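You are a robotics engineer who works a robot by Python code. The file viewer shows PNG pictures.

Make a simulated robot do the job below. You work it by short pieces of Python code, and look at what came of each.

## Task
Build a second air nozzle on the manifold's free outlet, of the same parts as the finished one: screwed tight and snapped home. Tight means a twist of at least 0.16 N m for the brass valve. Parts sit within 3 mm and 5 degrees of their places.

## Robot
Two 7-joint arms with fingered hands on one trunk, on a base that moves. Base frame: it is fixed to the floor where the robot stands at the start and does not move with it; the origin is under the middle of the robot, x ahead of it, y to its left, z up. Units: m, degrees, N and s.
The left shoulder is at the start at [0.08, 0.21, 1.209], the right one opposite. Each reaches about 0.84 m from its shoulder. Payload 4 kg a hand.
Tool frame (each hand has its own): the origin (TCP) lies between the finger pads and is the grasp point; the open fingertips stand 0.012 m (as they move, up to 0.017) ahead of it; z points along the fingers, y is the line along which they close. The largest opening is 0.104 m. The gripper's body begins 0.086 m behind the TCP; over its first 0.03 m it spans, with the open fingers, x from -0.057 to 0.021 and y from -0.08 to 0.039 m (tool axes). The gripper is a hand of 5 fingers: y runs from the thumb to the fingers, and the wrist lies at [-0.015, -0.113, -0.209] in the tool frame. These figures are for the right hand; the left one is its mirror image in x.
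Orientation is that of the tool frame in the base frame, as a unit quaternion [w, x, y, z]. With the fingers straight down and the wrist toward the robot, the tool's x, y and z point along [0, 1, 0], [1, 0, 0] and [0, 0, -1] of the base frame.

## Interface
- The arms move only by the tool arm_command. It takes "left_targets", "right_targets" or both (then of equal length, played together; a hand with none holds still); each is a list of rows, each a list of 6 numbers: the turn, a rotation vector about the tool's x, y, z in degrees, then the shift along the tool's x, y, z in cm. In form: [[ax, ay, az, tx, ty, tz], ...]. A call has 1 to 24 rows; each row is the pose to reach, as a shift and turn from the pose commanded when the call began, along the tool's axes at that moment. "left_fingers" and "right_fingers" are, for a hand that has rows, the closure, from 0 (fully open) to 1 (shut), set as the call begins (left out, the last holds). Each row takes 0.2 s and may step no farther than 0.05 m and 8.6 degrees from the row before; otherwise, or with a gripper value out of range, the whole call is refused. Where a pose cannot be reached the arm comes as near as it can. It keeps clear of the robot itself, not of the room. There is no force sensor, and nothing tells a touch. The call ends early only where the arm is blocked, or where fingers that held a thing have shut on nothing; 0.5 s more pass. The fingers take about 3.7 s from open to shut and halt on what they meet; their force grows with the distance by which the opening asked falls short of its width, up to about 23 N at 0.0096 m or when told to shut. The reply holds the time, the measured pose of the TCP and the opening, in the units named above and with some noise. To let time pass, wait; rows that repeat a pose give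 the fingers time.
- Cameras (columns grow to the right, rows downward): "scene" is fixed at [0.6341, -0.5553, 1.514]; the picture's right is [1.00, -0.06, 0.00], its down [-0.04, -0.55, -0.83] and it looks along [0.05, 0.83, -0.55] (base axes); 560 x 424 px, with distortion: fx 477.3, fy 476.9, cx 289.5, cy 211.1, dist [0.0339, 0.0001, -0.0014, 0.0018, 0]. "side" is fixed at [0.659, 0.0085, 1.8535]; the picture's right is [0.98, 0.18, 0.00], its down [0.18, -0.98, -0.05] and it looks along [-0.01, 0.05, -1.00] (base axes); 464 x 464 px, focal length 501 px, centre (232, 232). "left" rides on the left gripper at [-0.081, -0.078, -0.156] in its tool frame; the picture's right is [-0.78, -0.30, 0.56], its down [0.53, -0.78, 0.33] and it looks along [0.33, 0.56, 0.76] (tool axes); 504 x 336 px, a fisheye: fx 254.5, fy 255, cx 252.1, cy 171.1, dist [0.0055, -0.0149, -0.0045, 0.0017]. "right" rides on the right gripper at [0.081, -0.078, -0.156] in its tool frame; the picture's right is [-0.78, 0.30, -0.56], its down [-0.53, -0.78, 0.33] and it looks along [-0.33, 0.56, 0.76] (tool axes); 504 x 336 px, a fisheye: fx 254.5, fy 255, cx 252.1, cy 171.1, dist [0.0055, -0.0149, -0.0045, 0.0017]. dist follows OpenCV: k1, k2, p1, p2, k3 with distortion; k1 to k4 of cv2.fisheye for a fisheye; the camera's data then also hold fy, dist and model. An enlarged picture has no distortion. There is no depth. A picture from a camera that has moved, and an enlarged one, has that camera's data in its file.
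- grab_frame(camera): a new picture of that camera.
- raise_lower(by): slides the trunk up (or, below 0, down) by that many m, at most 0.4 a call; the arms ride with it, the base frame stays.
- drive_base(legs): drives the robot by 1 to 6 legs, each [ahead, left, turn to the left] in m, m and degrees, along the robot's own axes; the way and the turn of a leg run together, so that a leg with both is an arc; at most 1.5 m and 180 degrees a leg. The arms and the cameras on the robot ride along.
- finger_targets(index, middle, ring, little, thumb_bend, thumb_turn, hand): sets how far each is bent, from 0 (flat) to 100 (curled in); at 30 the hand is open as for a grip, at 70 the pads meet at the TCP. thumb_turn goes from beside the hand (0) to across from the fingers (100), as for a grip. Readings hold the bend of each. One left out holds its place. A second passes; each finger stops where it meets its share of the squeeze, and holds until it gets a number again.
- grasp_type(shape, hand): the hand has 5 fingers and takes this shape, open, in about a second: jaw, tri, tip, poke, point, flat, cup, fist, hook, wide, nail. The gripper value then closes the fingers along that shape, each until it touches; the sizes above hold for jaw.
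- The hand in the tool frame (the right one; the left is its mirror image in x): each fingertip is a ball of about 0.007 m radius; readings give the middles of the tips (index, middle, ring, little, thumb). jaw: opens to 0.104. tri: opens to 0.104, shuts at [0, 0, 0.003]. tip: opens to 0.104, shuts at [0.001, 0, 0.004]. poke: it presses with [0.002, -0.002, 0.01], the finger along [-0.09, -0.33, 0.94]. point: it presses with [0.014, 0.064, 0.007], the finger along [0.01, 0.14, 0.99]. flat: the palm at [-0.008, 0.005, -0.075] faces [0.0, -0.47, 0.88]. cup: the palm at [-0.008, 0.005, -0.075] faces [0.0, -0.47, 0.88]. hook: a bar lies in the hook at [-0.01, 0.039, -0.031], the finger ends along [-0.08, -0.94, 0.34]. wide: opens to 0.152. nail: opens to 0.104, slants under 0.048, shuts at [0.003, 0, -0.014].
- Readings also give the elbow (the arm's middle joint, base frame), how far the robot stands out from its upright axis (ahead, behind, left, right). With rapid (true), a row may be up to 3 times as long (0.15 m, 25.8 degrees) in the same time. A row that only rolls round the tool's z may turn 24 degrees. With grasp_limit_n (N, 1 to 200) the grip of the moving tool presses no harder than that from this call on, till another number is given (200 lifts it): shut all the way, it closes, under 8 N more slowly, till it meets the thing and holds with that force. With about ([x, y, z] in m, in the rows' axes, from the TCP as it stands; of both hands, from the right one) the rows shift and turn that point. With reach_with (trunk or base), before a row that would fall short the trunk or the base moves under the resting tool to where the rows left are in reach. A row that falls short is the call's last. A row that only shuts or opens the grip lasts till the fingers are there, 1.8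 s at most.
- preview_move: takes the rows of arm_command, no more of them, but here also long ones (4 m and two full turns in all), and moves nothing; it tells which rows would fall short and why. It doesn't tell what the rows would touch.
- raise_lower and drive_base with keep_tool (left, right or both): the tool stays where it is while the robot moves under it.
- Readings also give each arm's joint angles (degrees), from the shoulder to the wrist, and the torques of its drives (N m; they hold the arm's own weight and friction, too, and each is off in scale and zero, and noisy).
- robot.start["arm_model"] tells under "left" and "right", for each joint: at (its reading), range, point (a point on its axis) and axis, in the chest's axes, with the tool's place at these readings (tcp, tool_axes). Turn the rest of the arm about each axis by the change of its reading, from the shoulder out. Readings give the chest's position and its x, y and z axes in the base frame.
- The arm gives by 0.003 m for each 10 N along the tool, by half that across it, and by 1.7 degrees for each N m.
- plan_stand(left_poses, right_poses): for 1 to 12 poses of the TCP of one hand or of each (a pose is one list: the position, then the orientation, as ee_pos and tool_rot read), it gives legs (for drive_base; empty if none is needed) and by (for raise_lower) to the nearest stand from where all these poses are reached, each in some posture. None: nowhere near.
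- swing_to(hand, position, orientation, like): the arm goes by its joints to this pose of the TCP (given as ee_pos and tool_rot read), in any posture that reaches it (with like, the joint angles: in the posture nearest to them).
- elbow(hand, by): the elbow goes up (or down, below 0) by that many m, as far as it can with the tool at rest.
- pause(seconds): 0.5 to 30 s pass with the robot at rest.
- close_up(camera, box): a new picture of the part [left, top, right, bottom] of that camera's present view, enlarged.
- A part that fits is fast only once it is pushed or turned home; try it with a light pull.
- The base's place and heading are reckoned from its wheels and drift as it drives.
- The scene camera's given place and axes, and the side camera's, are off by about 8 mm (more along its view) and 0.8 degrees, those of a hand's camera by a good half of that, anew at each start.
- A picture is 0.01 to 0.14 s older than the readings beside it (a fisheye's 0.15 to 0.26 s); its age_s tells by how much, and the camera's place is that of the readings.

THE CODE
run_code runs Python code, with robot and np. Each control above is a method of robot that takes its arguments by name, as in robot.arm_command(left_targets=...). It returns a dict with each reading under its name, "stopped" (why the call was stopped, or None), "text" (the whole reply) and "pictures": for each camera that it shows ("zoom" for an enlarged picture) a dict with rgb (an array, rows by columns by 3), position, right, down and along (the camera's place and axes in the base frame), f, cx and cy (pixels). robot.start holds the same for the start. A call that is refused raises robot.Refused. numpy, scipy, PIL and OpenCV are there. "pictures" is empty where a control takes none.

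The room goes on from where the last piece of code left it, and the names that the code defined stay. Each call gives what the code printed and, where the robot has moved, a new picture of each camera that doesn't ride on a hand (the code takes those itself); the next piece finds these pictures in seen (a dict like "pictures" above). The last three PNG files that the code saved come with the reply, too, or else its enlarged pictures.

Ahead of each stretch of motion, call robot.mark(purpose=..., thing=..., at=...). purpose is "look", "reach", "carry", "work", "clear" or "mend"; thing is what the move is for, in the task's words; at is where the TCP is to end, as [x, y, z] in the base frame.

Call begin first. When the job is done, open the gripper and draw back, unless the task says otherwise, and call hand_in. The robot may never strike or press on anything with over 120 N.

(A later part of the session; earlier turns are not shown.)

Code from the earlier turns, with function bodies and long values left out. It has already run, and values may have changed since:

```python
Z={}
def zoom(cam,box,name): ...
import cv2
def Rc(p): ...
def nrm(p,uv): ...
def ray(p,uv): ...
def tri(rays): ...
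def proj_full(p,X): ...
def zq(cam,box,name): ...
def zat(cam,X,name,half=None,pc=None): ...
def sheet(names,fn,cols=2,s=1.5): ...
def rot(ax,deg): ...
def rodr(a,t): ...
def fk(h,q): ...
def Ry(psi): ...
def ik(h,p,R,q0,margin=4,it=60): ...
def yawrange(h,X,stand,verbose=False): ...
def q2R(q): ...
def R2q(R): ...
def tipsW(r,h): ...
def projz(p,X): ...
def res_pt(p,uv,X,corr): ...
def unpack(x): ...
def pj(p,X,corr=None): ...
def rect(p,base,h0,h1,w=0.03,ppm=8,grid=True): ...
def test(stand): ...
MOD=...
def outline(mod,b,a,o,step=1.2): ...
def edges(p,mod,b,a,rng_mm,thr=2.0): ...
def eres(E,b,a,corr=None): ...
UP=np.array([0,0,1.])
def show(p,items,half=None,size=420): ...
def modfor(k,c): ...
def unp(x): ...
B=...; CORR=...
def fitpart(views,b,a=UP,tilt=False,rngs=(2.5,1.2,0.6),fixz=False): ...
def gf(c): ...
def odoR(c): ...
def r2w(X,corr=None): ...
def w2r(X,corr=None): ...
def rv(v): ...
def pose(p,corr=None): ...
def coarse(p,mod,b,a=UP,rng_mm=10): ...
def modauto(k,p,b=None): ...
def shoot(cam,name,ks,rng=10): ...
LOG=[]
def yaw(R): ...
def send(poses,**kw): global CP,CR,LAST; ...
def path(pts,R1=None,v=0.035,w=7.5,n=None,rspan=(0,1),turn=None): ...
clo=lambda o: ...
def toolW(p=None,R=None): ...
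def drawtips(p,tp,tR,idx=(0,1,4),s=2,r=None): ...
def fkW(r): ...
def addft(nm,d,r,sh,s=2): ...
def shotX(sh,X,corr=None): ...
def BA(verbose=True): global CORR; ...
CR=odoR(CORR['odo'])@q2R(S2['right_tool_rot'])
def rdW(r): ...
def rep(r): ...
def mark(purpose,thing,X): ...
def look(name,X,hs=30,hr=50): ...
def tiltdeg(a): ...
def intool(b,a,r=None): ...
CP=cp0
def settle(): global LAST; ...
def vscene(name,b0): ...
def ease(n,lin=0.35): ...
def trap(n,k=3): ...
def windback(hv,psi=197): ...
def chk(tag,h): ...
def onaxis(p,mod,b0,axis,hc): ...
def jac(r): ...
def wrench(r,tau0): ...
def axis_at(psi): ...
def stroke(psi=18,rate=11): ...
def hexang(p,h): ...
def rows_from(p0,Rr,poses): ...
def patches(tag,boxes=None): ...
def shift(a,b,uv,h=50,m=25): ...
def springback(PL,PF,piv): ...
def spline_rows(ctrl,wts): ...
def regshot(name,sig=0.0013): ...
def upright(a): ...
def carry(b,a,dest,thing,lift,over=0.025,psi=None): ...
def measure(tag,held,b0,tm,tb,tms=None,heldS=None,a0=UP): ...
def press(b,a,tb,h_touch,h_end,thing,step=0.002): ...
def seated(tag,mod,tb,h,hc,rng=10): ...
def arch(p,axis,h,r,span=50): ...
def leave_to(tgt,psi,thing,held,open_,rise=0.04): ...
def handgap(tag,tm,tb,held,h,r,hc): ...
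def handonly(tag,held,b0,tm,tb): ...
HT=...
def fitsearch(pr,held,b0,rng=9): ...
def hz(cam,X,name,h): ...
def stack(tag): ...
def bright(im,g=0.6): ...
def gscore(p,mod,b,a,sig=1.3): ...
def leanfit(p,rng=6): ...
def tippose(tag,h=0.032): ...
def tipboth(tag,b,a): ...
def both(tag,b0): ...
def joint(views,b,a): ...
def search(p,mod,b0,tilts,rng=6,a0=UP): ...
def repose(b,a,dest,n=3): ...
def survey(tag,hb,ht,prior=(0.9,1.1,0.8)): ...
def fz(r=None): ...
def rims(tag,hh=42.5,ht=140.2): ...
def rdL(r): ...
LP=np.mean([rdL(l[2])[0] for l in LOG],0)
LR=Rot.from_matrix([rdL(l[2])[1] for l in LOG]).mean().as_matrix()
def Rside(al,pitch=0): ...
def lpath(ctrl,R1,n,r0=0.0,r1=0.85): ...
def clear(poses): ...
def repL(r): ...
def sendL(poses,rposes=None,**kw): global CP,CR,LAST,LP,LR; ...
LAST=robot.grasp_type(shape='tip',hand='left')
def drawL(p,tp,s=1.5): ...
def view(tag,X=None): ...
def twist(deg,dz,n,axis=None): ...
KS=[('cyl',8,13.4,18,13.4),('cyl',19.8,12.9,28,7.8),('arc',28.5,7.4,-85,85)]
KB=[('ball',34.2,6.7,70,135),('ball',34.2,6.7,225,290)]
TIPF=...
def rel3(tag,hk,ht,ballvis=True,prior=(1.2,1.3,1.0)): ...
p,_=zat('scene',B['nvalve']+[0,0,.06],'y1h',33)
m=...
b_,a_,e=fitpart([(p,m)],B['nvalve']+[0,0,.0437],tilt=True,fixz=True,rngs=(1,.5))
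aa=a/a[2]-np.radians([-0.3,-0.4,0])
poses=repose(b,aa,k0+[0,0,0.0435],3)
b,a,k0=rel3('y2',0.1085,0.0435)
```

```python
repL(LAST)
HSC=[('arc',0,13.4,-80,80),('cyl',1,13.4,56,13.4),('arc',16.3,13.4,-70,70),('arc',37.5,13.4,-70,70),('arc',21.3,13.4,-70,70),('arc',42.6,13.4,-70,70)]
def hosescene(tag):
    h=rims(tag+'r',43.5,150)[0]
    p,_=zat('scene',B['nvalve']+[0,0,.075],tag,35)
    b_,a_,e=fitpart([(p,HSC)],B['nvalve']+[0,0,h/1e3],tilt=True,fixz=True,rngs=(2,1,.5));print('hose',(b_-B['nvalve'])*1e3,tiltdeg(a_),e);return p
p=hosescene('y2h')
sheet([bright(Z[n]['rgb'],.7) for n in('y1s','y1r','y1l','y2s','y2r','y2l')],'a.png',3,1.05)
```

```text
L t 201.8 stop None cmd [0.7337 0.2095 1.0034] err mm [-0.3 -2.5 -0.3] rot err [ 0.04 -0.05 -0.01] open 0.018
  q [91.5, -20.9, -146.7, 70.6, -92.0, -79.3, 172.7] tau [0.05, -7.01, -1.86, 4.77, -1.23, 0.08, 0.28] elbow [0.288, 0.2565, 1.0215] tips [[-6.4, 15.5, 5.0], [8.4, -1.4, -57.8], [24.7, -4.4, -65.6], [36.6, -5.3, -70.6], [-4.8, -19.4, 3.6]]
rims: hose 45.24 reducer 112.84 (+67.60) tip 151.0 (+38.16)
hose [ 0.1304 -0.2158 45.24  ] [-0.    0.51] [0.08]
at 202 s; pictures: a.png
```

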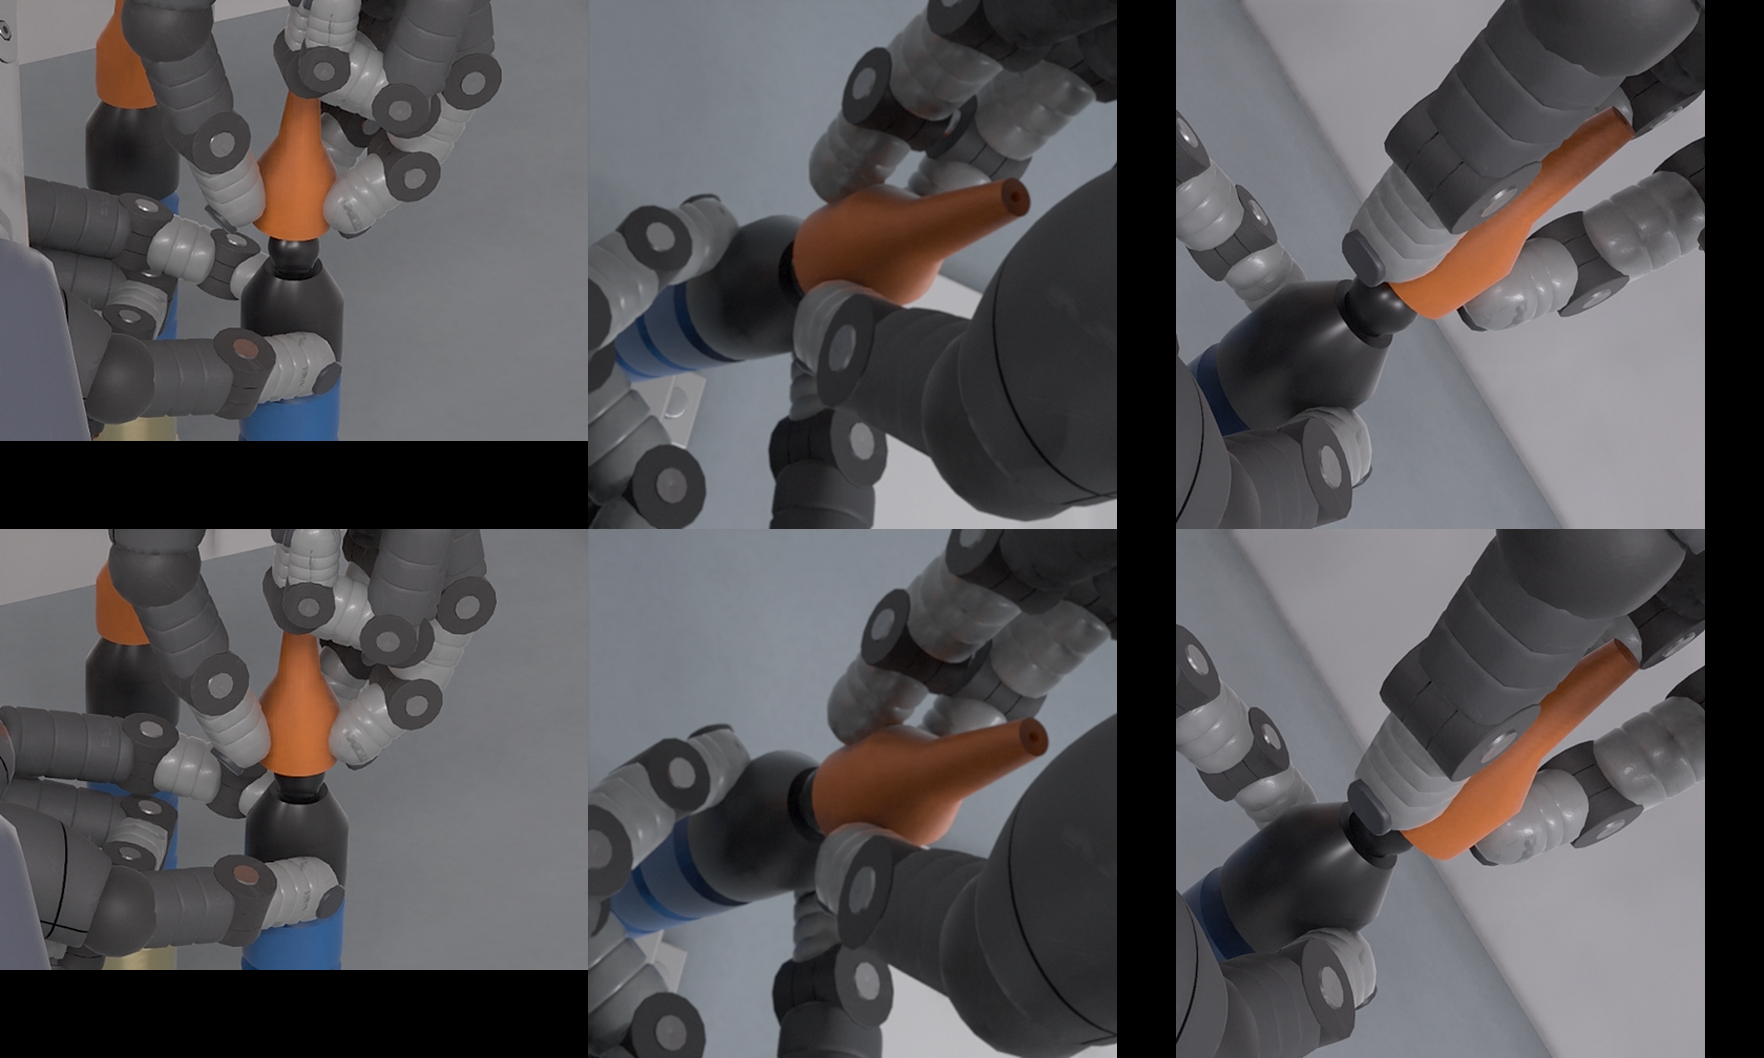

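```python
mark('clear','black reducer',LP)
sendL([(LP.copy(),LR)],left_fingers=clo(0.046))
p=hosescene('y3h')
b,a,k0=rel3('y3',0.1087,0.0428)
```

```text
L t 203.7 stop None cmd [0.7337 0.2095 1.0034] err mm [-0.3 -2.2 -0.2] rot err [ 0.04 -0.05 -0.01] open 0.046
  q [91.5, -20.9, -146.7, 70.6, -92.0, -79.3, 172.7] tau [-0.05, -6.31, -2.29, 5.41, -1.19, 0.11, 0.08] elbow [0.288, 0.2565, 1.0215] tips [[-0.1, 29.9, 4.2], [9.3, -4.3, -47.1], [24.1, -6.8, -56.0], [36.5, -6.4, -63.2], [-0.7, -31.1, 2.8]]
t 203.7 stop None cmd [0.7346 0.208  1.0479] err mm [ 1.2 -1.5  1.9] fk err [-2.1 -3.4  2.8] rot err [ 0.24 -0.02 -0.15] yaw 13.9 open 0.0112
  q [28.2, 49.0, -74.5, 113.0, 13.0, -102.0, 62.5] tau [-0.18, 9.01, 3.58, 3.01, -0.75, 0.47, 0.06] elbow [0.6264, -0.0954, 1.107] chest z 1.3086
  bend [68.0, 66.0, 100.0, 100.0, 64.0, 100.0] tips [[8.6, 9.8, 3.2], [-7.8, 12.2, 4.1], [-1.5, -16.1, 3.5]]
rims: hose 43.43 reducer 112.37 (+68.94) tip 151.32 (+38.95)
hose [ 0.2034  0.1709 43.43  ] [-0.06 -0.56] [0.08]
scene reducer seen at [ 0.2 -0.5 -0.5] [0.08] tip [-0.68  0.1  43.8 ] [-1.9  -2.33] 49 [0.08]
right reducer seen at [-1.4 -2.3 -0.9] [0.05] tip [ 0.14 -2.13 42.65] [-0.73 -1.38] 60 [0.06]
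left reducer seen at [ 0.8 -2.3 -2.4] [0.08] tip [ 0.62 -1.23 44.12] [-1.69 -0.46] 47 [0.11]
TIP rel. reducer foot [-0.85 -1.71 44.6 ] tilt [-1.59 -0.71] [0.11, 0.13, 0.19]
at 204 s; pictures: scene, side, a.png
```

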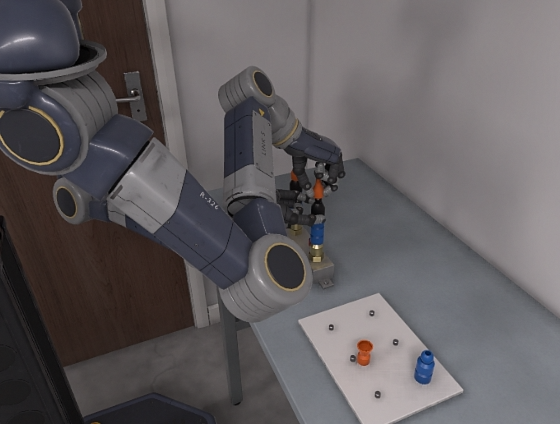

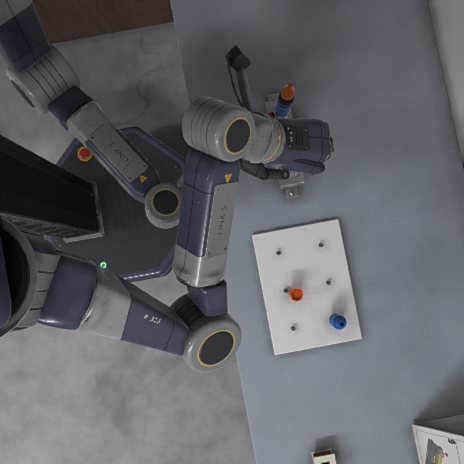

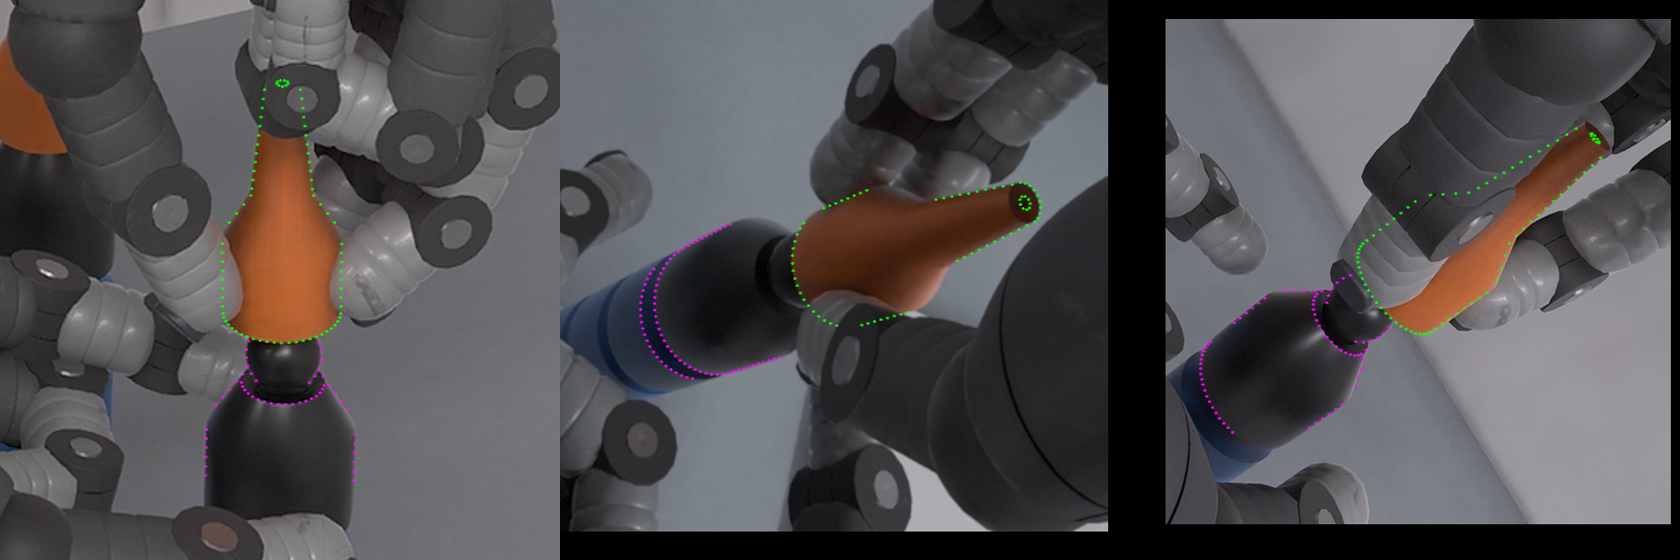

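```python
b,a,k0=rel3('z1',0.1086,0.0446)
print(KS,KB,TIPF,HT,MOD)
```

```text
scene reducer seen at [ 0.2 -0.4 -0.5] [0.07] tip [-0.81 -0.9  44.27] [-1.77 -1.24] 52 [0.06]
right reducer seen at [-1.4 -2.3 -0.9] [0.05] tip [-0.57 -1.89 43.78] [-1.1  -0.79] 60 [0.05]
left reducer seen at [ 0.9 -2.2 -2.4] [0.08] tip [ 0.8  -1.07 43.65] [0.06 0.46] 49 [0.13]
TIP rel. reducer foot [-0.91 -1.69 44.57] tilt [-1.38 -0.74] [0.13, 0.1, 0.18]
[('cyl', 8, 13.4, 18, 13.4), ('cyl', 19.8, 12.9, 28, 7.8), ('arc', 28.5, 7.4, -85, 85)] [('ball', 34.2, 6.7, 70, 135), ('ball', 34.2, 6.7, 225, 290)] [('arc', 0, 10.45, -85, 85), ('cyl', 1, 10.45, 14, 10.45), ('cyl', 16, 10.0, 22.5, 5.9), ('cyl', 25, 5.3, 45, 3.1), ('arc', 46.4, 1.0, 0, 360)] [('arc', 0, 10.45, -60, 60), ('cyl', 1, 10.45, 14, 10.45), ('cyl', 28, 5.0, 45, 3.1), ('arc', 46.4, 1.0, 0, 360), ('arc', 46.4, 3.0, 100, 260)] {'valve': [('cyl', 22, 13.4, 34, 13.4), ('arc', 34.3, 13.4, -110, 110), ('ball', 48.5, 9.6, -120, 120), ('arc', 56.6, 4.3, 0, 360)], 'blue3': [('arc', 0, 13.4, -85, 85), ('cyl', 1, 13.4, 58, 13.4), ('arc', 16.3, 13.4, -70, 70), ('arc', 37.5, 13.4, -70, 70), ('arc', 58.8, 13.4, -110, 110), ('ball', 70.9, 9.6, -90, 90), ('arc', 79.0, 4.3, 0, 360)], 'blue2': [('arc', 0, 13.4, -85, 85), ('cyl', 1, 13.4, 37, 13.4), ('arc', 16.3, 13.4, -70, 70), ('arc', 37.5, 13.4, -110, 110), ('ball', 49.7, 9.6, -90, 90), ('arc', 57.8, 4.3, 0, 360)], 'black': [('arc', 0, 13.4, -85, 85), ('cyl', 1, 13.4, 18, 13.4), ('ball', 34.2, 6.7, -90, 90), ('arc', 39.8, 3.0, 0, 360)], 'tip': [('arc', 0, 10.45, -85, 85), ('cyl', 1, 10.45, 14, 10.45), ('cyl', 28, 5.0, 45, 3.1), ('arc', 46.4, 1.0, 0, 360)], 'stud': [('arc', 9.4, 5.0, 0, 360), ('cyl', 1, 6, 6, 6)], 'peg': [('arc', 7.5, 3.4, 0, 360)], 'fin': [('arc', 34.3, 13.4, -70, 70), ('arc', 43.0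, 13.4, -70, 70), ('cyl', 44, 13.4, 124, 13.4), ('arc', 107.4, 13.4, -70, 70), ('arc', 137, 10.45, -70, 70), ('cyl', 138, 10.45, 150, 10.45), ('cyl', 165, 5, 182, 3.1), ('arc', 183.2, 1.0, 0, 360)]}
at 204 s; pictures: a.png
```

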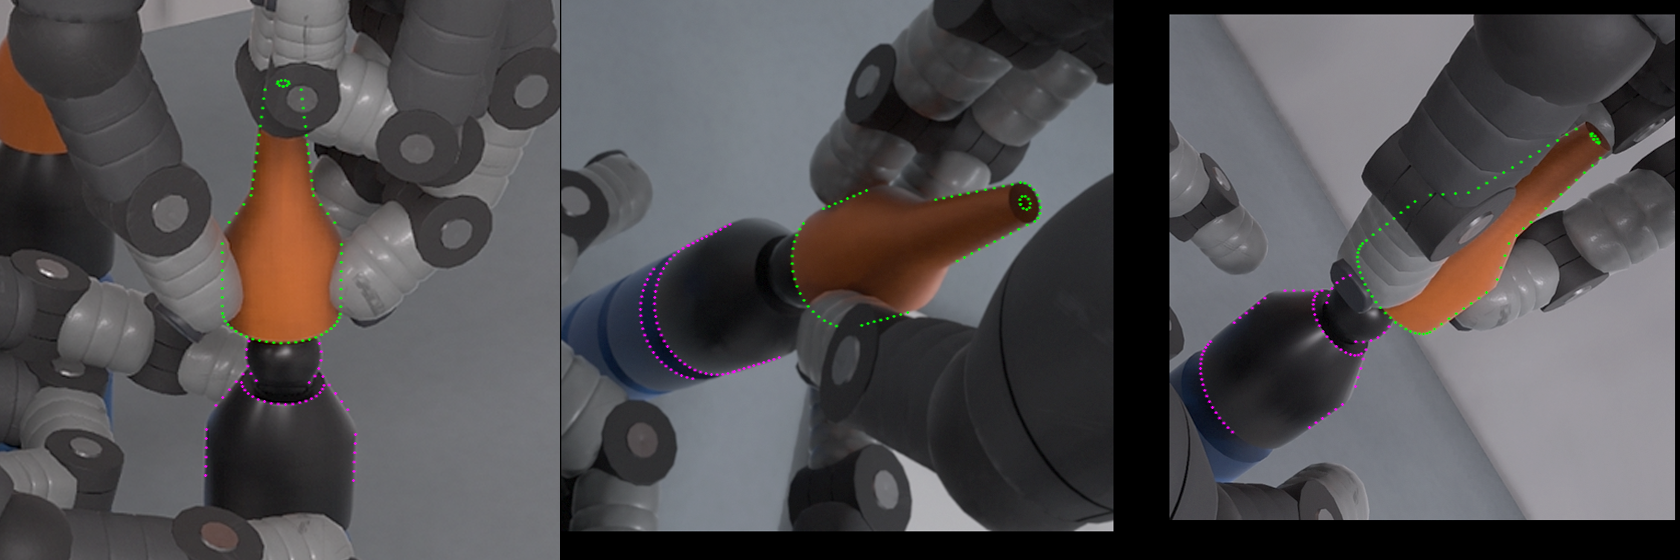

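```python
ps=repose(b,a,k0+[0,0,0.0408],3)
ps+=[(ps[-1][0]+[0,0,-0.0025],ps[-1][1])]
mark('carry','pointed orange tip',ps[-1][0]);send(ps);print(fz())
b,a,k0=rel3('z2',0.1086,0.0383,ballvis=False)
```

```text
t 205.0 stop None cmd [0.7358 0.2098 1.0416] err mm [ 1.9 -2.2  1.4] fk err [-2.6 -4.3  2.2] rot err [-0.16 -0.23 -0.03] yaw 14.0 open 0.0119
  q [27.7, 48.8, -74.3, 111.5, 13.6, -101.8, 62.0] tau [-0.34, 8.53, 3.55, 2.87, -0.78, 0.4, 0.05] elbow [0.6279, -0.096, 1.1065] chest z 1.3086
  bend [68.0, 66.0, 100.0, 100.0, 64.0, 100.0] tips [[7.4, 10.4, 3.8], [-7.5, 11.4, 4.6], [0.5, -15.6, 2.7]]
[ 0.2 -0.9  0.4]
scene reducer seen at [ 0.2 -0.2 -0.5] [0.1] tip [-0.04 -0.55 38.3 ] [-0.48 -1.91] 49 [0.09]
right reducer seen at [-0.5 -0.8 -0.5] [0.05] tip [ 0.32 -0.71 37.21] [ 0.29 -1.27] 59 [0.07]
left reducer seen at [ 1.  -2.2 -2.4] [0.09] tip [ 1.22 -0.   38.08] [-0.78 -0.98] 50 [0.11]
TIP rel. reducer foot [-0.   -0.49 38.21] tilt [-0.31 -1.  ] [0.1, 0.13, 0.23]
at 205 s; pictures: scene, side, a.png
```

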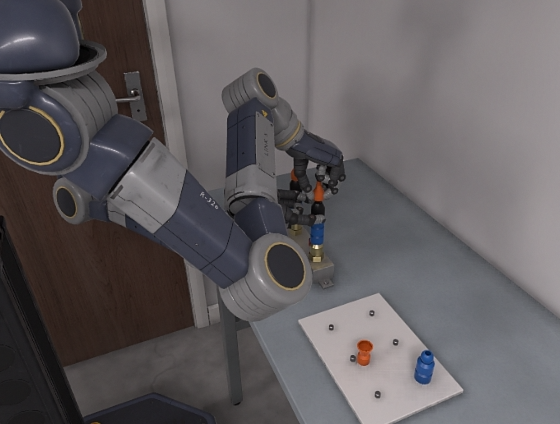

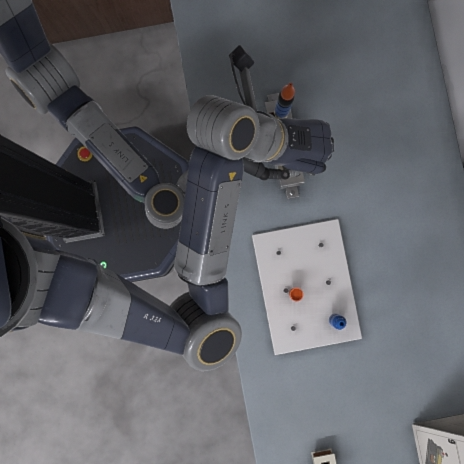

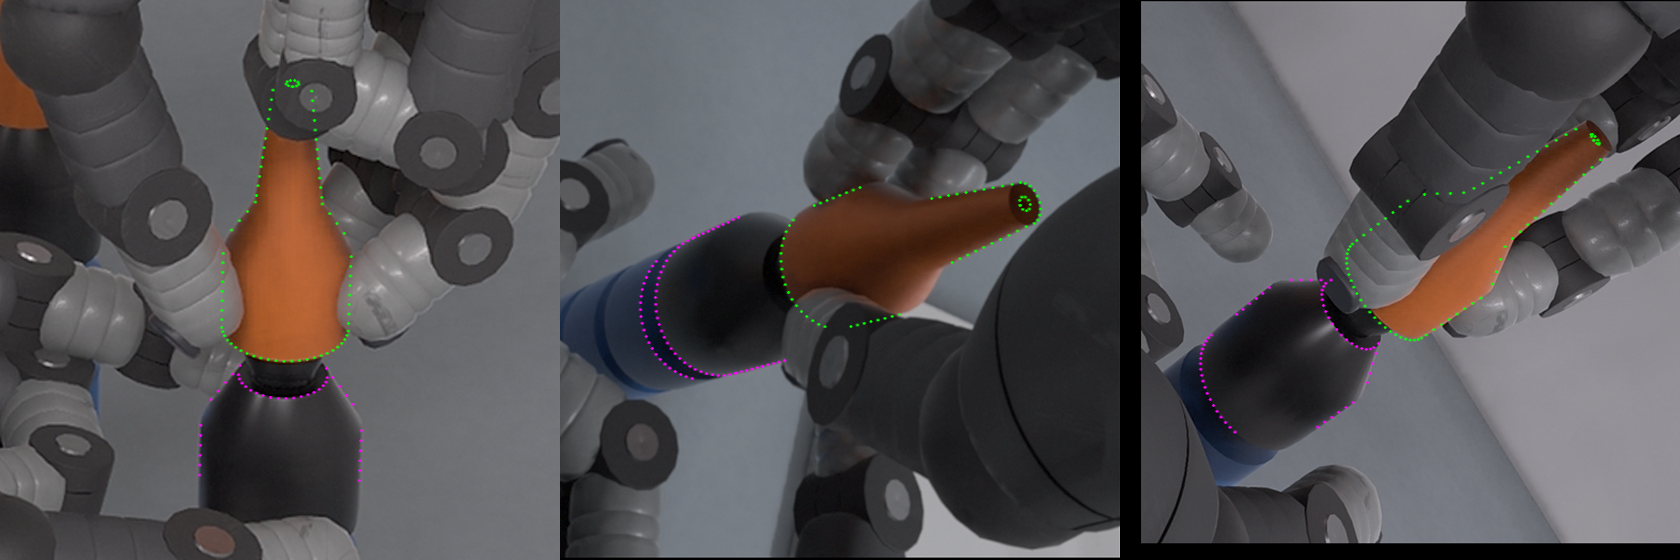

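```python
ps=repose(b,a,k0+[0,-0.0002,0.0368],1)
p0,R0_=ps[-1]
ps+=[(p0+[0,0,-d/1e3],R0_) for d in (1.6,3.2,4.8,6.2)]
mark('work','pointed orange tip',ps[-1][0]);send(ps);print(fz())
rims('z3',43.4,139)
b,a,k0=rel3('z3',0.1084,0.0310,ballvis=False)
```

```text
t 206.3 stop None cmd [0.7358 0.2103 1.034 ] err mm [ 1.1 -2.4  5.6] fk err [-2.2 -3.9  5.5] rot err [ 0.21 -0.05 -0.05] yaw 14.0 open 0.012
  q [27.1, 48.8, -74.1, 110.3, 13.9, -101.8, 61.6] tau [0.11, 7.11, 2.39, 1.72, -0.23, 0.14, -0.04] elbow [0.6301, -0.0886, 1.1076] chest z 1.3085
  bend [68.0, 66.0, 100.0, 100.0, 64.0, 100.0] tips [[7.4, 10.4, 3.8], [-7.5, 11.4, 4.6], [0.5, -15.6, 2.7]]
[ 0.4 -0.8 -4.9]
rims: hose 43.24 reducer 112.48 (+69.24) tip 142.64 (+30.16)
scene reducer seen at [ 0.6 -0.3 -0.5] [0.1] tip [ 0.33  2.34 33.66] [ 0.17 -2.1 ] 45 [0.11]
right reducer seen at [-0.1 -0.9 -0.2] [0.05] tip [ 1.11 -0.53 32.69] [ 1.16 -1.12] 58 [0.05]
left reducer seen at [ 1.  -2.  -2.4] [0.08] tip [ 1.62  0.49 34.48] [-0.82 -0.72] 49 [0.1]
TIP rel. reducer foot [ 0.11 -0.   34.8 ] tilt [ 0.32 -0.45] [0.14, 0.15, 0.2]
at 206 s; pictures: scene, side, a.png
```

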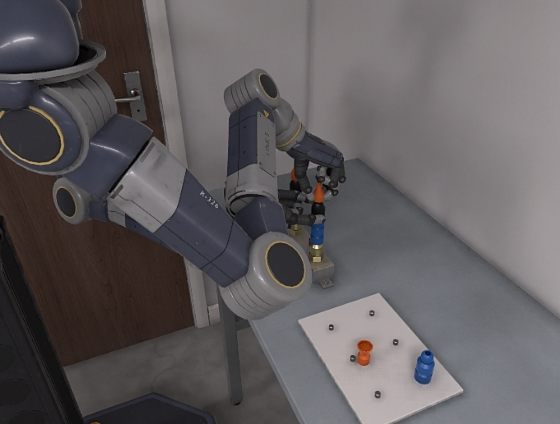

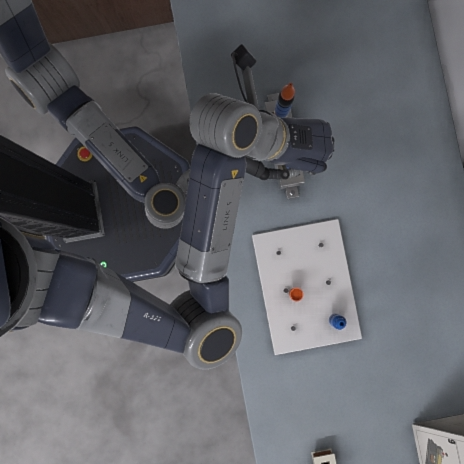

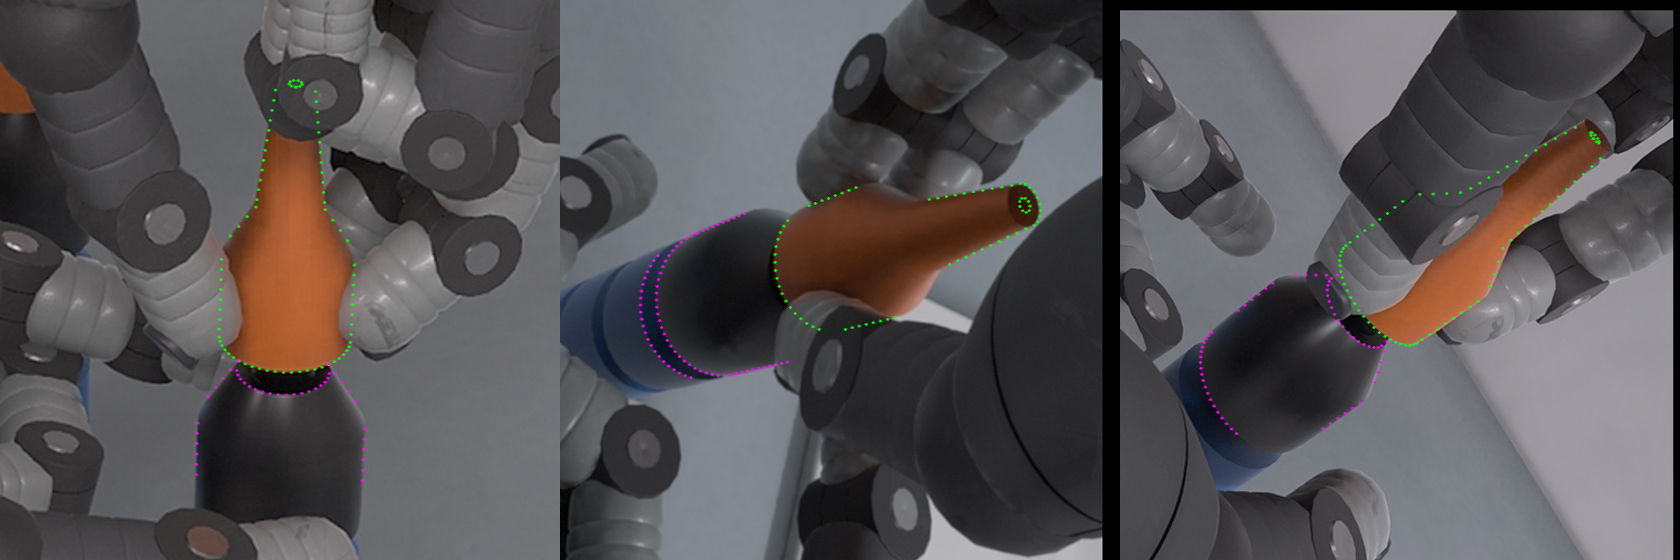

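```python
for i,(p,R,r) in enumerate(LOG):
    if r['t']>95:
        try: print(i,r['t'],((p-B['nvalve'])*1e3).round(1),'yaw',round(yaw(R),1),'fkerr',((r2w(fkW(r)[0])-p)*1e3).round(1),'F',fz(r),'open',r['right_opening'])
        except Exception as e: print(i,e)
s0=robot.start['pictures']['scene']['rgb'];s1=seen['scene']['rgb']
im=np.hstack([cv2.resize(s[280:424,290:480],None,fx=4,fy=4,interpolation=cv2.INTER_CUBIC) for s in (s0,s1)])
from PIL import Image
Image.fromarray(im).save('b.png')
```

```text
30 95.9 [-0.  -0.1 28.5] yaw -142.0 fkerr [-1.8 -2.4  3.2] F [ 0.9  0.6 12.6] open 0.0187
31 97.9 [-0.1 -0.1 28.4] yaw -172.0 fkerr [-2.6 -3.9  2.5] F [-0.8  0.9 11.7] open 0.015
32 100.0 [-0.1 -0.1 28.4] yaw -172.0 fkerr [-2.9 -3.4  3. ] F [-0.9 -0.8 10.8] open 0.0462
33 105.2 [ 115.6 -208.5   68.8] yaw 23.0 fkerr [-2.1 -2.8  2.5] F [-1.7  0.5  3.3] open 0.0462
34 107.3 [ 115.3 -208.2   26.8] yaw 23.0 fkerr [-2.  -3.9  2.8] F [-2.3  0.7  4.3] open 0.0361
35 108.8 [ 115.3 -208.2   26.8] yaw 23.0 fkerr [-2.2 -3.7  2.7] F [-1.8  1.6  3.5] open 0.0189
36 112.8 [ -0.4   0.2 127.6] yaw 23.0 fkerr [-1.8 -1.8  1. ] F [-0.5 -0.5  1.6] open 0.0189
37 116.0 [-0.8 -1.5 95.6] yaw 23.0 fkerr [-1.8 -1.5  3.7] F [-0.7 -1.  -1.3] open 0.018
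38 116.7 [-0.8 -1.5 91.1] yaw 23.0 fkerr [-1.7 -2.3  7.9] F [ 1.5  0.5 -8.6] open 0.0181
39 117.6 [-0.8 -1.5 97.9] yaw 23.0 fkerr [-1.8 -2.1  1.6] F [-1.3 -1.3  7.7] open 0.0174
40 119.1 [-0.8 -1.5 97.9] yaw 23.0 fkerr [-2.4 -1.7  3. ] F [-1.5 -0.8  2.3] open 0.0383
41 124.3 [  87.6 -292.7   34.8] yaw -80.0 fkerr [-2.8 -2.2  3. ] F [-3.8 -1.   5.5] open 0.0386
42 125.9 [  87.4 -292.4  -12.2] yaw -80.0 fkerr [-1.3 -2.1  2.6] F [-3.  -1.3  4.8] open 0.0386
43 127.6 [  87.4 -292.4  -12.2] yaw -80.0 fkerr [-1.1 -2.3  3.1] F [-4.1 -1.1  5.3] open 0.0157
44 132.7 [ -0.3  -0.2 155.5] yaw 20.0 fkerr [-2.2 -1.4  3.6] F [ 1.3 -1.1  1.7] open 0.015
45 136.2 [  0.2  -1.4 116.9] yaw 20.0 fkerr [-1.5 -1.7  8.5] F [ 0.  -0.4 -9.5] open 0.0154
46 137.2 [  0.2  -1.4 124.1] yaw 20.0 fkerr [-1.8 -1.7  1.6] F [ 1.  -0.2  5.9] open 0.0146
47 139.2 [  0.2  -1.4 124.1] yaw 20.0 fkerr [-1.4 -1.1  5.4] F [ 1.2 -1.2  0.9] open 0.0386
48 142.2 [  21.  -190.3   35.8] yaw 42.0 fkerr [-2.3 -2.   2.8] F [-1.3  0.4  3.2] open 0.0386
49 144.1 [  20.7 -190.7  -13.7] yaw 42.0 fkerr [-2.5 -2.1  3.2] F [-1.9  0.7  3.6] open 0.0306
50 145.8 [  20.7 -190.7  -13.7] yaw 42.0 fkerr [-2.8 -1.4  3.8] F [-1.8  0.9  1.6] open 0.0117
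51 149.5 [ -0.8  -1.1 179.1] yaw 30.0 fkerr [-3.7 -2.8  3. ] F [ 1.5 -0.7  0.7] open 0.0095
52 151.7 [ -5.9   1.7 151.7] yaw 30.2 fkerr [-2.1 -1.9  4.4] F [ 2.5 -0.1 -3.6] open 0.0124
53 153.0 [ -5.9   1.7 146.2] yaw 30.2 fkerr [-1.6 -1.8  6.3] F [-1.1 -0.1 -9.2] open 0.0114
54 154.4 [ -5.9   1.7 150.4] yaw 30.2 fkerr [-3.  -2.4  2.2] F [ 2.2 -0.8 -0.2] open 0.012
55 156.9 [ -1.6   0.9 150.4] yaw 29.6 fkerr [-2.  -1.6  2.7] F [ 1.7  0.3 -1.5] open 0.0118
56 159.2 [ -1.6   0.9 150.4] yaw 29.6 fkerr [-2.1 -1.8  2.9] F [ 1.1 -0.3  0.7] open 0.0309
57 160.3 [ -0.1  -0.6 151.8] yaw 30.0 fkerr [-3.2 -0.2  2.6] F [ 1.5 -0.9  0.7] open 0.0309
58 163.0 [ -1.7  -0.9 152.3] yaw 30.0 fkerr [-2.7 -1.   1.9] F [-0.8 -0.5  1.2] open 0.0309
59 164.7 [ -1.7  -0.9 152.3] yaw 30.0 fkerr [-2.7 -0.9  1.9] F [-0.8 -0.5  1.9] open 0.0136
60 165.9 [ -1.7  -0.9 167.3] yaw 30.0 fkerr [-1.8 -1.6  2.6] F [-0.1 -0.1  0.2] open 0.0132
61 167.6 [ -2.4  -0.2 169.7] yaw 30.0 fkerr [-2.8 -0.9  2.2] F [ 0.9 -0.1 -0.6] open 0.0125
62 170.1 [ -1.9  -0.2 154.6] yaw 30.0 fkerr [-2.7 -1.4  2. ] F [0.  0.5 0.7] open 0.0126
63 172.1 [ -0.2  -1.1 154.6] yaw 30.1 fkerr [-3.2 -1.6  1.5] F [-0.5  0.3  1. ] open 0.0128
64 174.1 [ -1.1  -0.5 152.1] yaw 30.1 fkerr [-3.  -0.8  3.3] F [-1.2  0.6 -2. ] open 0.0129
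65 175.4 [ -1.2  -0.4 148.5] yaw 30.1 fkerr [-2.6 -0.7  5.2] F [-0.8  0.5 -6.2] open 0.0131
66 176.8 [ -1.2  -0.4 153.9] yaw 30.1 fkerr [-2.5 -1.   0.3] F [-0.5  0.1  1.9] open 0.013
67 178.0 [ -1.3  -0.4 155.7] yaw 30.1 fkerr [-1.8 -1.   1.7] F [-0.8  0.2  0.6] open 0.013
68 179.7 [ -1.4  -0.4 146.7] yaw 30.1 fkerr [-2.2 -0.9  6.4] F [-0.3  0.1 -9.2] open 0.0134
69 181.5 [ -1.4  -0.4 154.1] yaw 30.1 fkerr [-2.4 -1.2  3.1] F [-1.6 -0.6  2.4] open 0.0124
70 183.5 [ -1.4  -0.4 154.1] yaw 30.1 fkerr [-2.4 -1.3  3.1] F [-0.5  0.2  0.2] open 0.0321
71 196.0 [ -1.5  -0.7 154.1] yaw 30.0 fkerr [-1.  -3.   1.1] F [-0.6  0.1  1.2] open 0.0111
72 197.0 [ -1.5  -0.7 159.1] yaw 30.0 fkerr [-1.9 -2.7 -1.8] F [-1.5 -0.   5. ] open 0.011
73 199.0 [ -1.6  -0.2 162.1] yaw 14.0 fkerr [-2.1 -2.   2.9] F [-0.2 -0.9  0.6] open 0.0112
74 201.2 [ -1.4  -1.5 163.5] yaw 14.0 fkerr [-2.1 -2.6  3.3] F [ 0.2 -0.8  0.9] open 0.011
75 205.0 [ -0.3   0.3 157.2] yaw 14.1 fkerr [-2.6 -4.3  2.2] F [ 0.2 -0.9  0.4] open 0.0119
76 206.3 [ -0.2   0.8 149.6] yaw 14.1 fkerr [-2.2 -3.9  5.5] F [ 0.4 -0.8 -4.9] open 0.012
at 206 s; pictures: b.png
```

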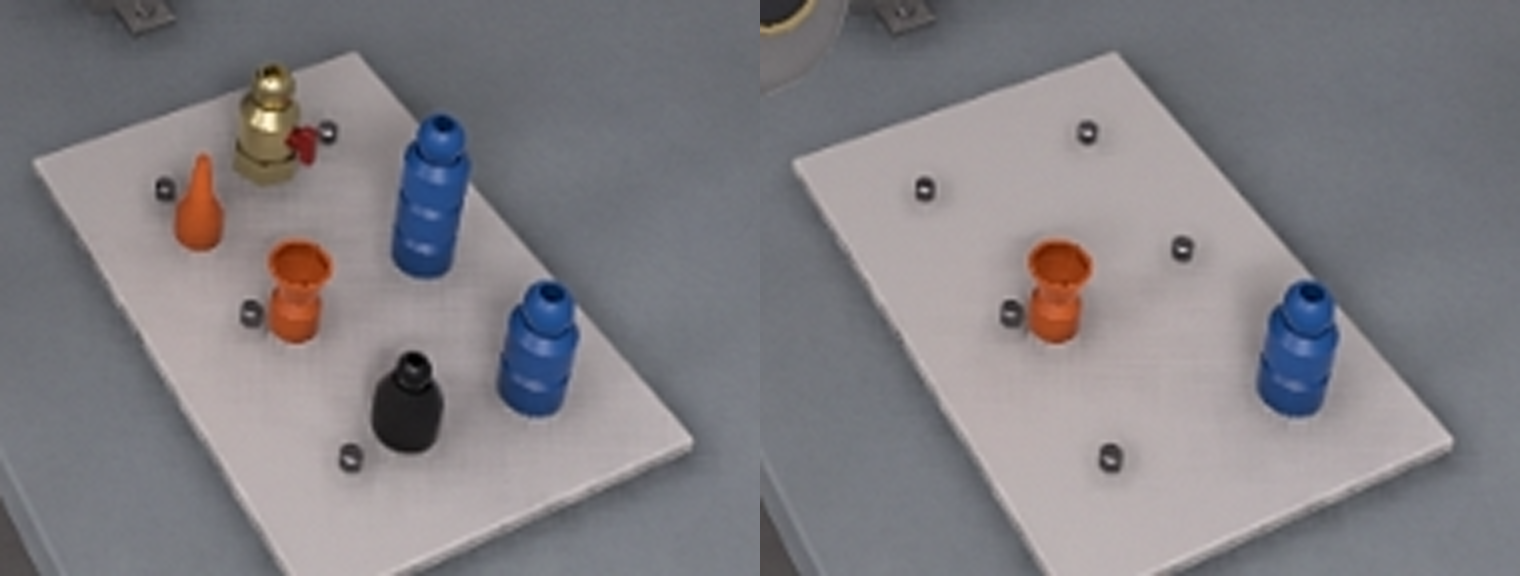

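```python
def rims2(tag,hh=43,ht=140):
    V=B['nvalve'];s1,_=zat('scene',V+[0,0,0.095],tag,38)
    def best(h0,r,rng):
        m=[('arc',0,r,-45,45)];sc=[]
        for h in np.arange(h0-rng[0],h0+rng[1],0.1):
            uv,n=gscore(s1,m,V+[0,0,h/1e3],UP);G=uv[None].astype(np.float32);f=lambda I:cv2.remap(I,G[...,0],G[...,1],cv2.INTER_LINEAR)[0]
            sc.append((np.linalg.norm(f(s1['gx'])*n[:,:1]+f(s1['gy'])*n[:,1:],axis=1).mean(),h))
        return arch(s1,V,max(sc)[1],r)
    a=best(hh,13.4,(2.5,3));c=best(ht,10.45,(5,5));print('rims: hose',a,'tip',c,'(+%.2f over reducer; home 29.5)'%(c-a-64.87));Image.fromarray(s1['rgb']).save('b.png');return a,c
p0=CP.copy()
ps=[(p0+[0,0,-d/1e3],CR) for d in (1.2,2.4,3.5)]
mark('work','pointed orange tip',ps[-1][0]);send(ps);print(fz())
rims2('z4')
b,a,k0=rel3('z4',0.1080,0.0330,ballvis=False)
```

```text
t 207.2 stop None cmd [0.7358 0.2103 1.0305] err mm [ 0.4 -0.9  6.4] fk err [-1.5 -3.   7.3] rot err [ 0.2  -0.04  0.11] yaw 14.2 open 0.0124
  q [27.4, 48.4, -74.5, 110.2, 13.4, -101.3, 61.6] tau [0.21, 6.13, 1.6, 0.44, -0.01, -0.12, -0.1] elbow [0.6285, -0.0946, 1.1047] chest z 1.309
  bend [68.0, 67.0, 100.0, 100.0, 64.0, 100.0] tips [[7.4, 10.4, 3.8], [-7.5, 11.4, 4.6], [0.5, -15.6, 2.7]]
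[ 1.6 -0.9 -9.4]
rims: hose 42.45 tip 140.28 (+32.96 over reducer; home 29.5)
scene reducer seen at [ 0.2 -0.4 -0.8] [0.09] tip [ 0.27  0.13 33.66] [-0.36 -2.07] 45 [0.11]
right reducer seen at [-0.3 -1.1 -0.3] [0.05] tip [ 0.39 -0.36 32.46] [ 0.27 -0.76] 60 [0.07]
left reducer seen at [ 0.8 -1.1 -0.9] [0.1] tip [-0.03 -0.26 33.24] [5.02 1.83] 49 [0.14]
TIP rel. reducer foot [-0.   -0.12 33.62] tilt [ 0.42 -0.89] [0.07, 0.21, 0.18]
at 207 s; pictures: scene, side, b.png, a.png
```

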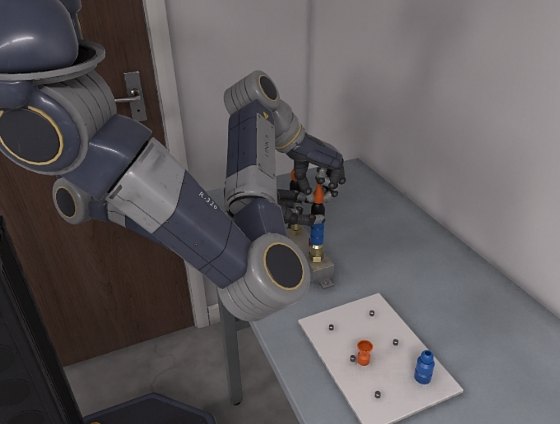

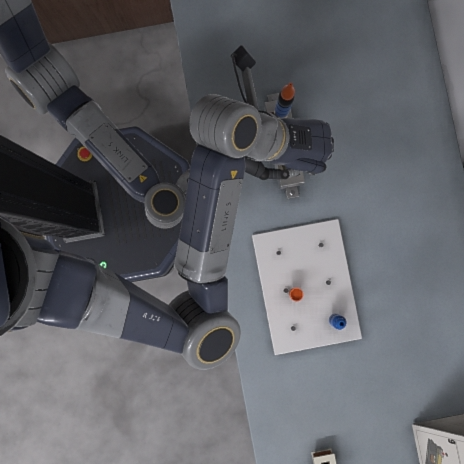

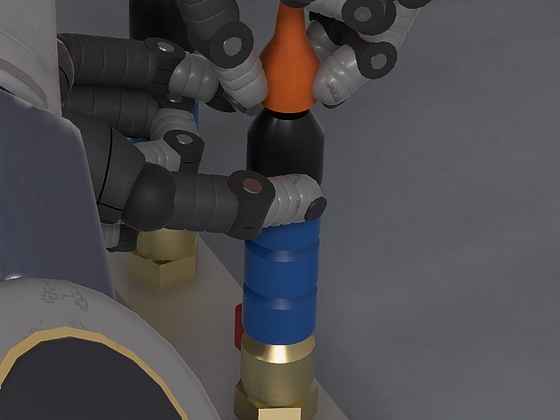

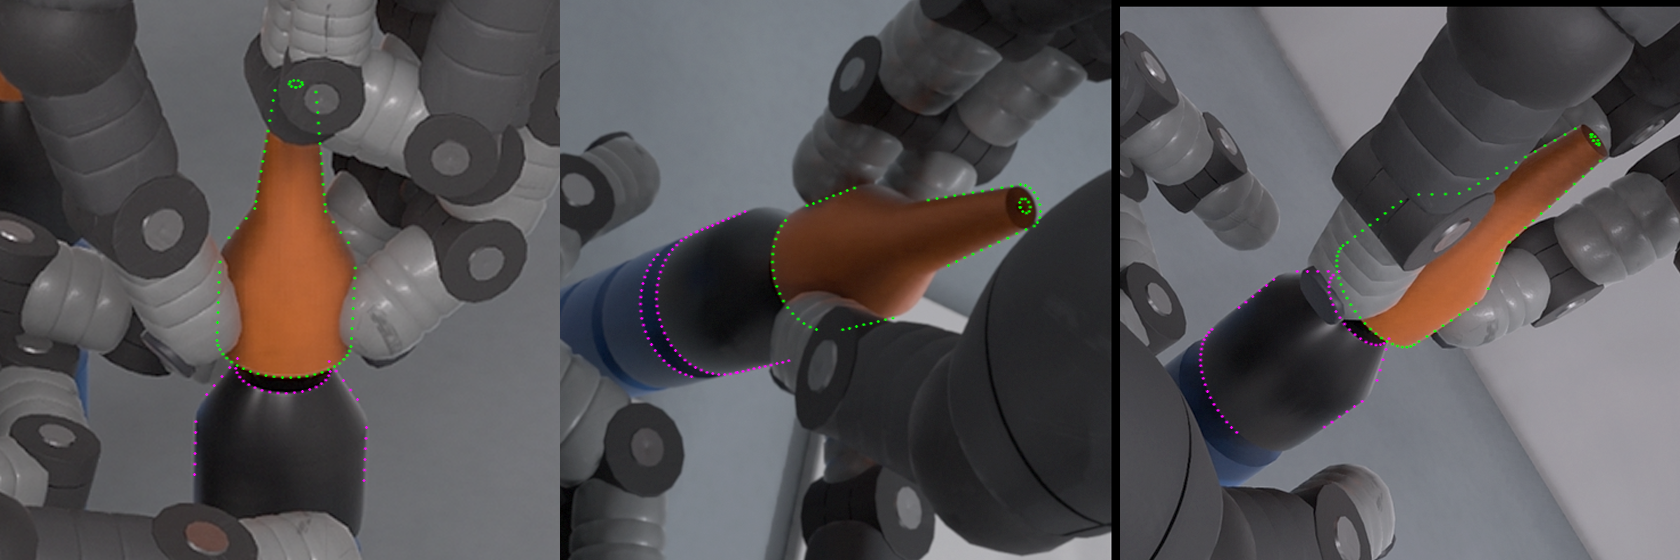

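```python
p0=CP.copy();V=B['nvalve']
zt=V[2]+0.1700
mark('reach','pointed orange tip',np.r_[p0[:2],zt])
zs=[p0[2]+0.0025,p0[2]+0.0042,p0[2]+0.0052,p0[2]+0.009,p0[2]+0.016,zt-0.002,zt]
send([(np.r_[p0[:2],z],CR) for z in zs],right_fingers=clo(0.024));print(fz())
rims2('z5')
view('z5',V+[0,0,0.160]);
```

```text
t 209.6 stop None cmd [0.7358 0.2103 1.0544] err mm [-0.4 -1.3  0.9] fk err [-1.8 -2.5  3.2] rot err [ 0.03  0.1  -0.05] yaw 14.0 open 0.0224
  q [25.5, 51.3, -71.9, 111.1, 16.3, -104.6, 61.9] tau [-0.55, 8.9, 3.36, 2.38, -0.82, 0.39, 0.06] elbow [0.637, -0.0858, 1.1157] chest z 1.3098
  bend [60.0, 61.0, 95.0, 96.0, 61.0, 100.0] tips [[7.6, 17.9, 4.0], [-7.4, 19.5, 3.7], [-0.2, -20.6, 3.1]]
[ 1.1 -0.6 -0.7]
rims: hose 42.55 tip 140.16 (+32.74 over reducer; home 29.5)
at 210 s; pictures: scene, side, b.png, a.png
```

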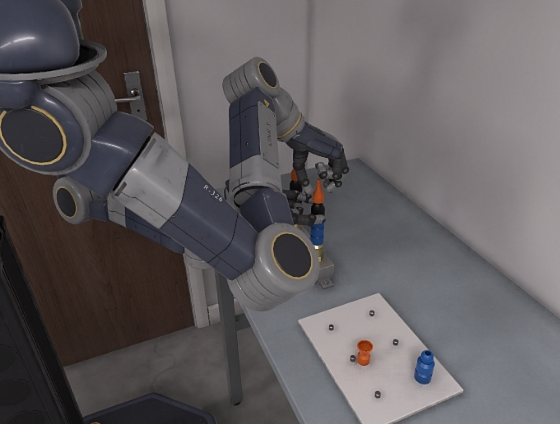

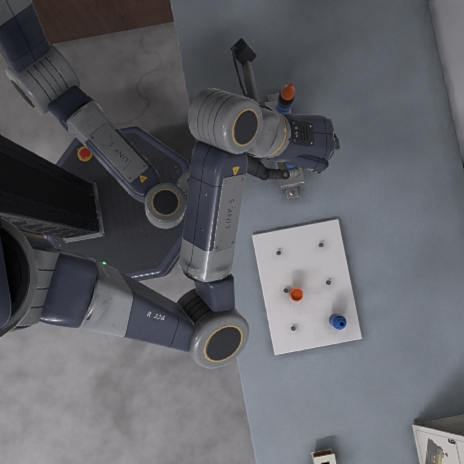

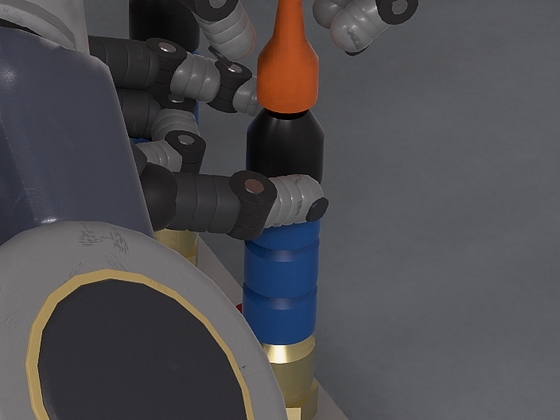

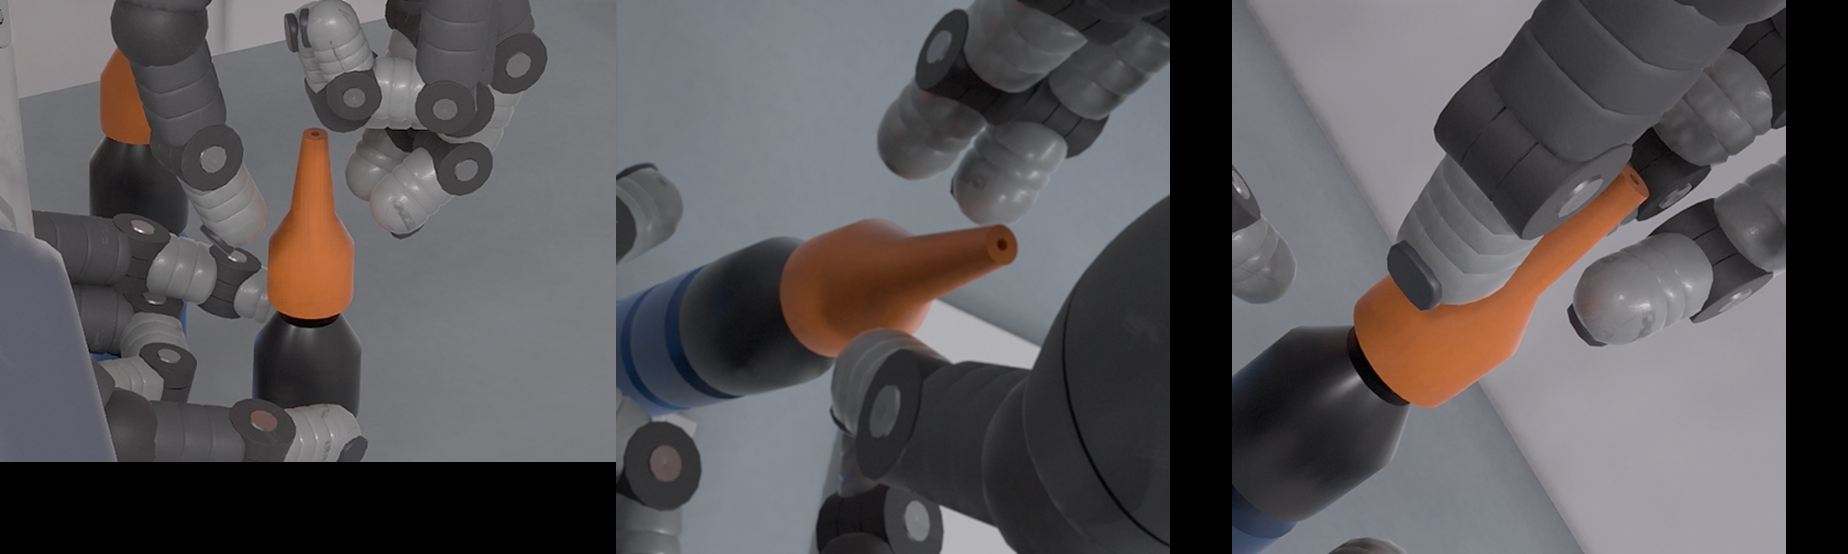

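```python
F0=fz()
send([(CP,CR)],right_fingers=1.0,grasp_limit_n=14);print(fz())
rims2('z6')
view('z6',V+[0,0,0.160]);
```

```text
t 211.1 stop None cmd [0.7358 0.2103 1.0544] err mm [-0.2 -1.2  1. ] fk err [-1.7 -2.5  3.2] rot err [-0.04  0.01 -0.06] yaw 14.0 open 0.002
  q [25.5, 51.3, -71.9, 111.1, 16.3, -104.6, 61.9] tau [-0.54, 8.94, 3.27, 2.81, -0.43, 0.27, 0.04] elbow [0.637, -0.0858, 1.1157] chest z 1.3098
  bend [71.0, 67.0, 98.0, 100.0, 68.0, 100.0] tips [[8.1, 2.6, 2.6], [-9.0, 10.3, 5.5], [0.1, -9.2, 1.7]]
[-1.  -1.1  0. ]
rims: hose 42.53 tip 140.15 (+32.75 over reducer; home 29.5)
at 211 s; pictures: scene, side, b.png, a.png
```

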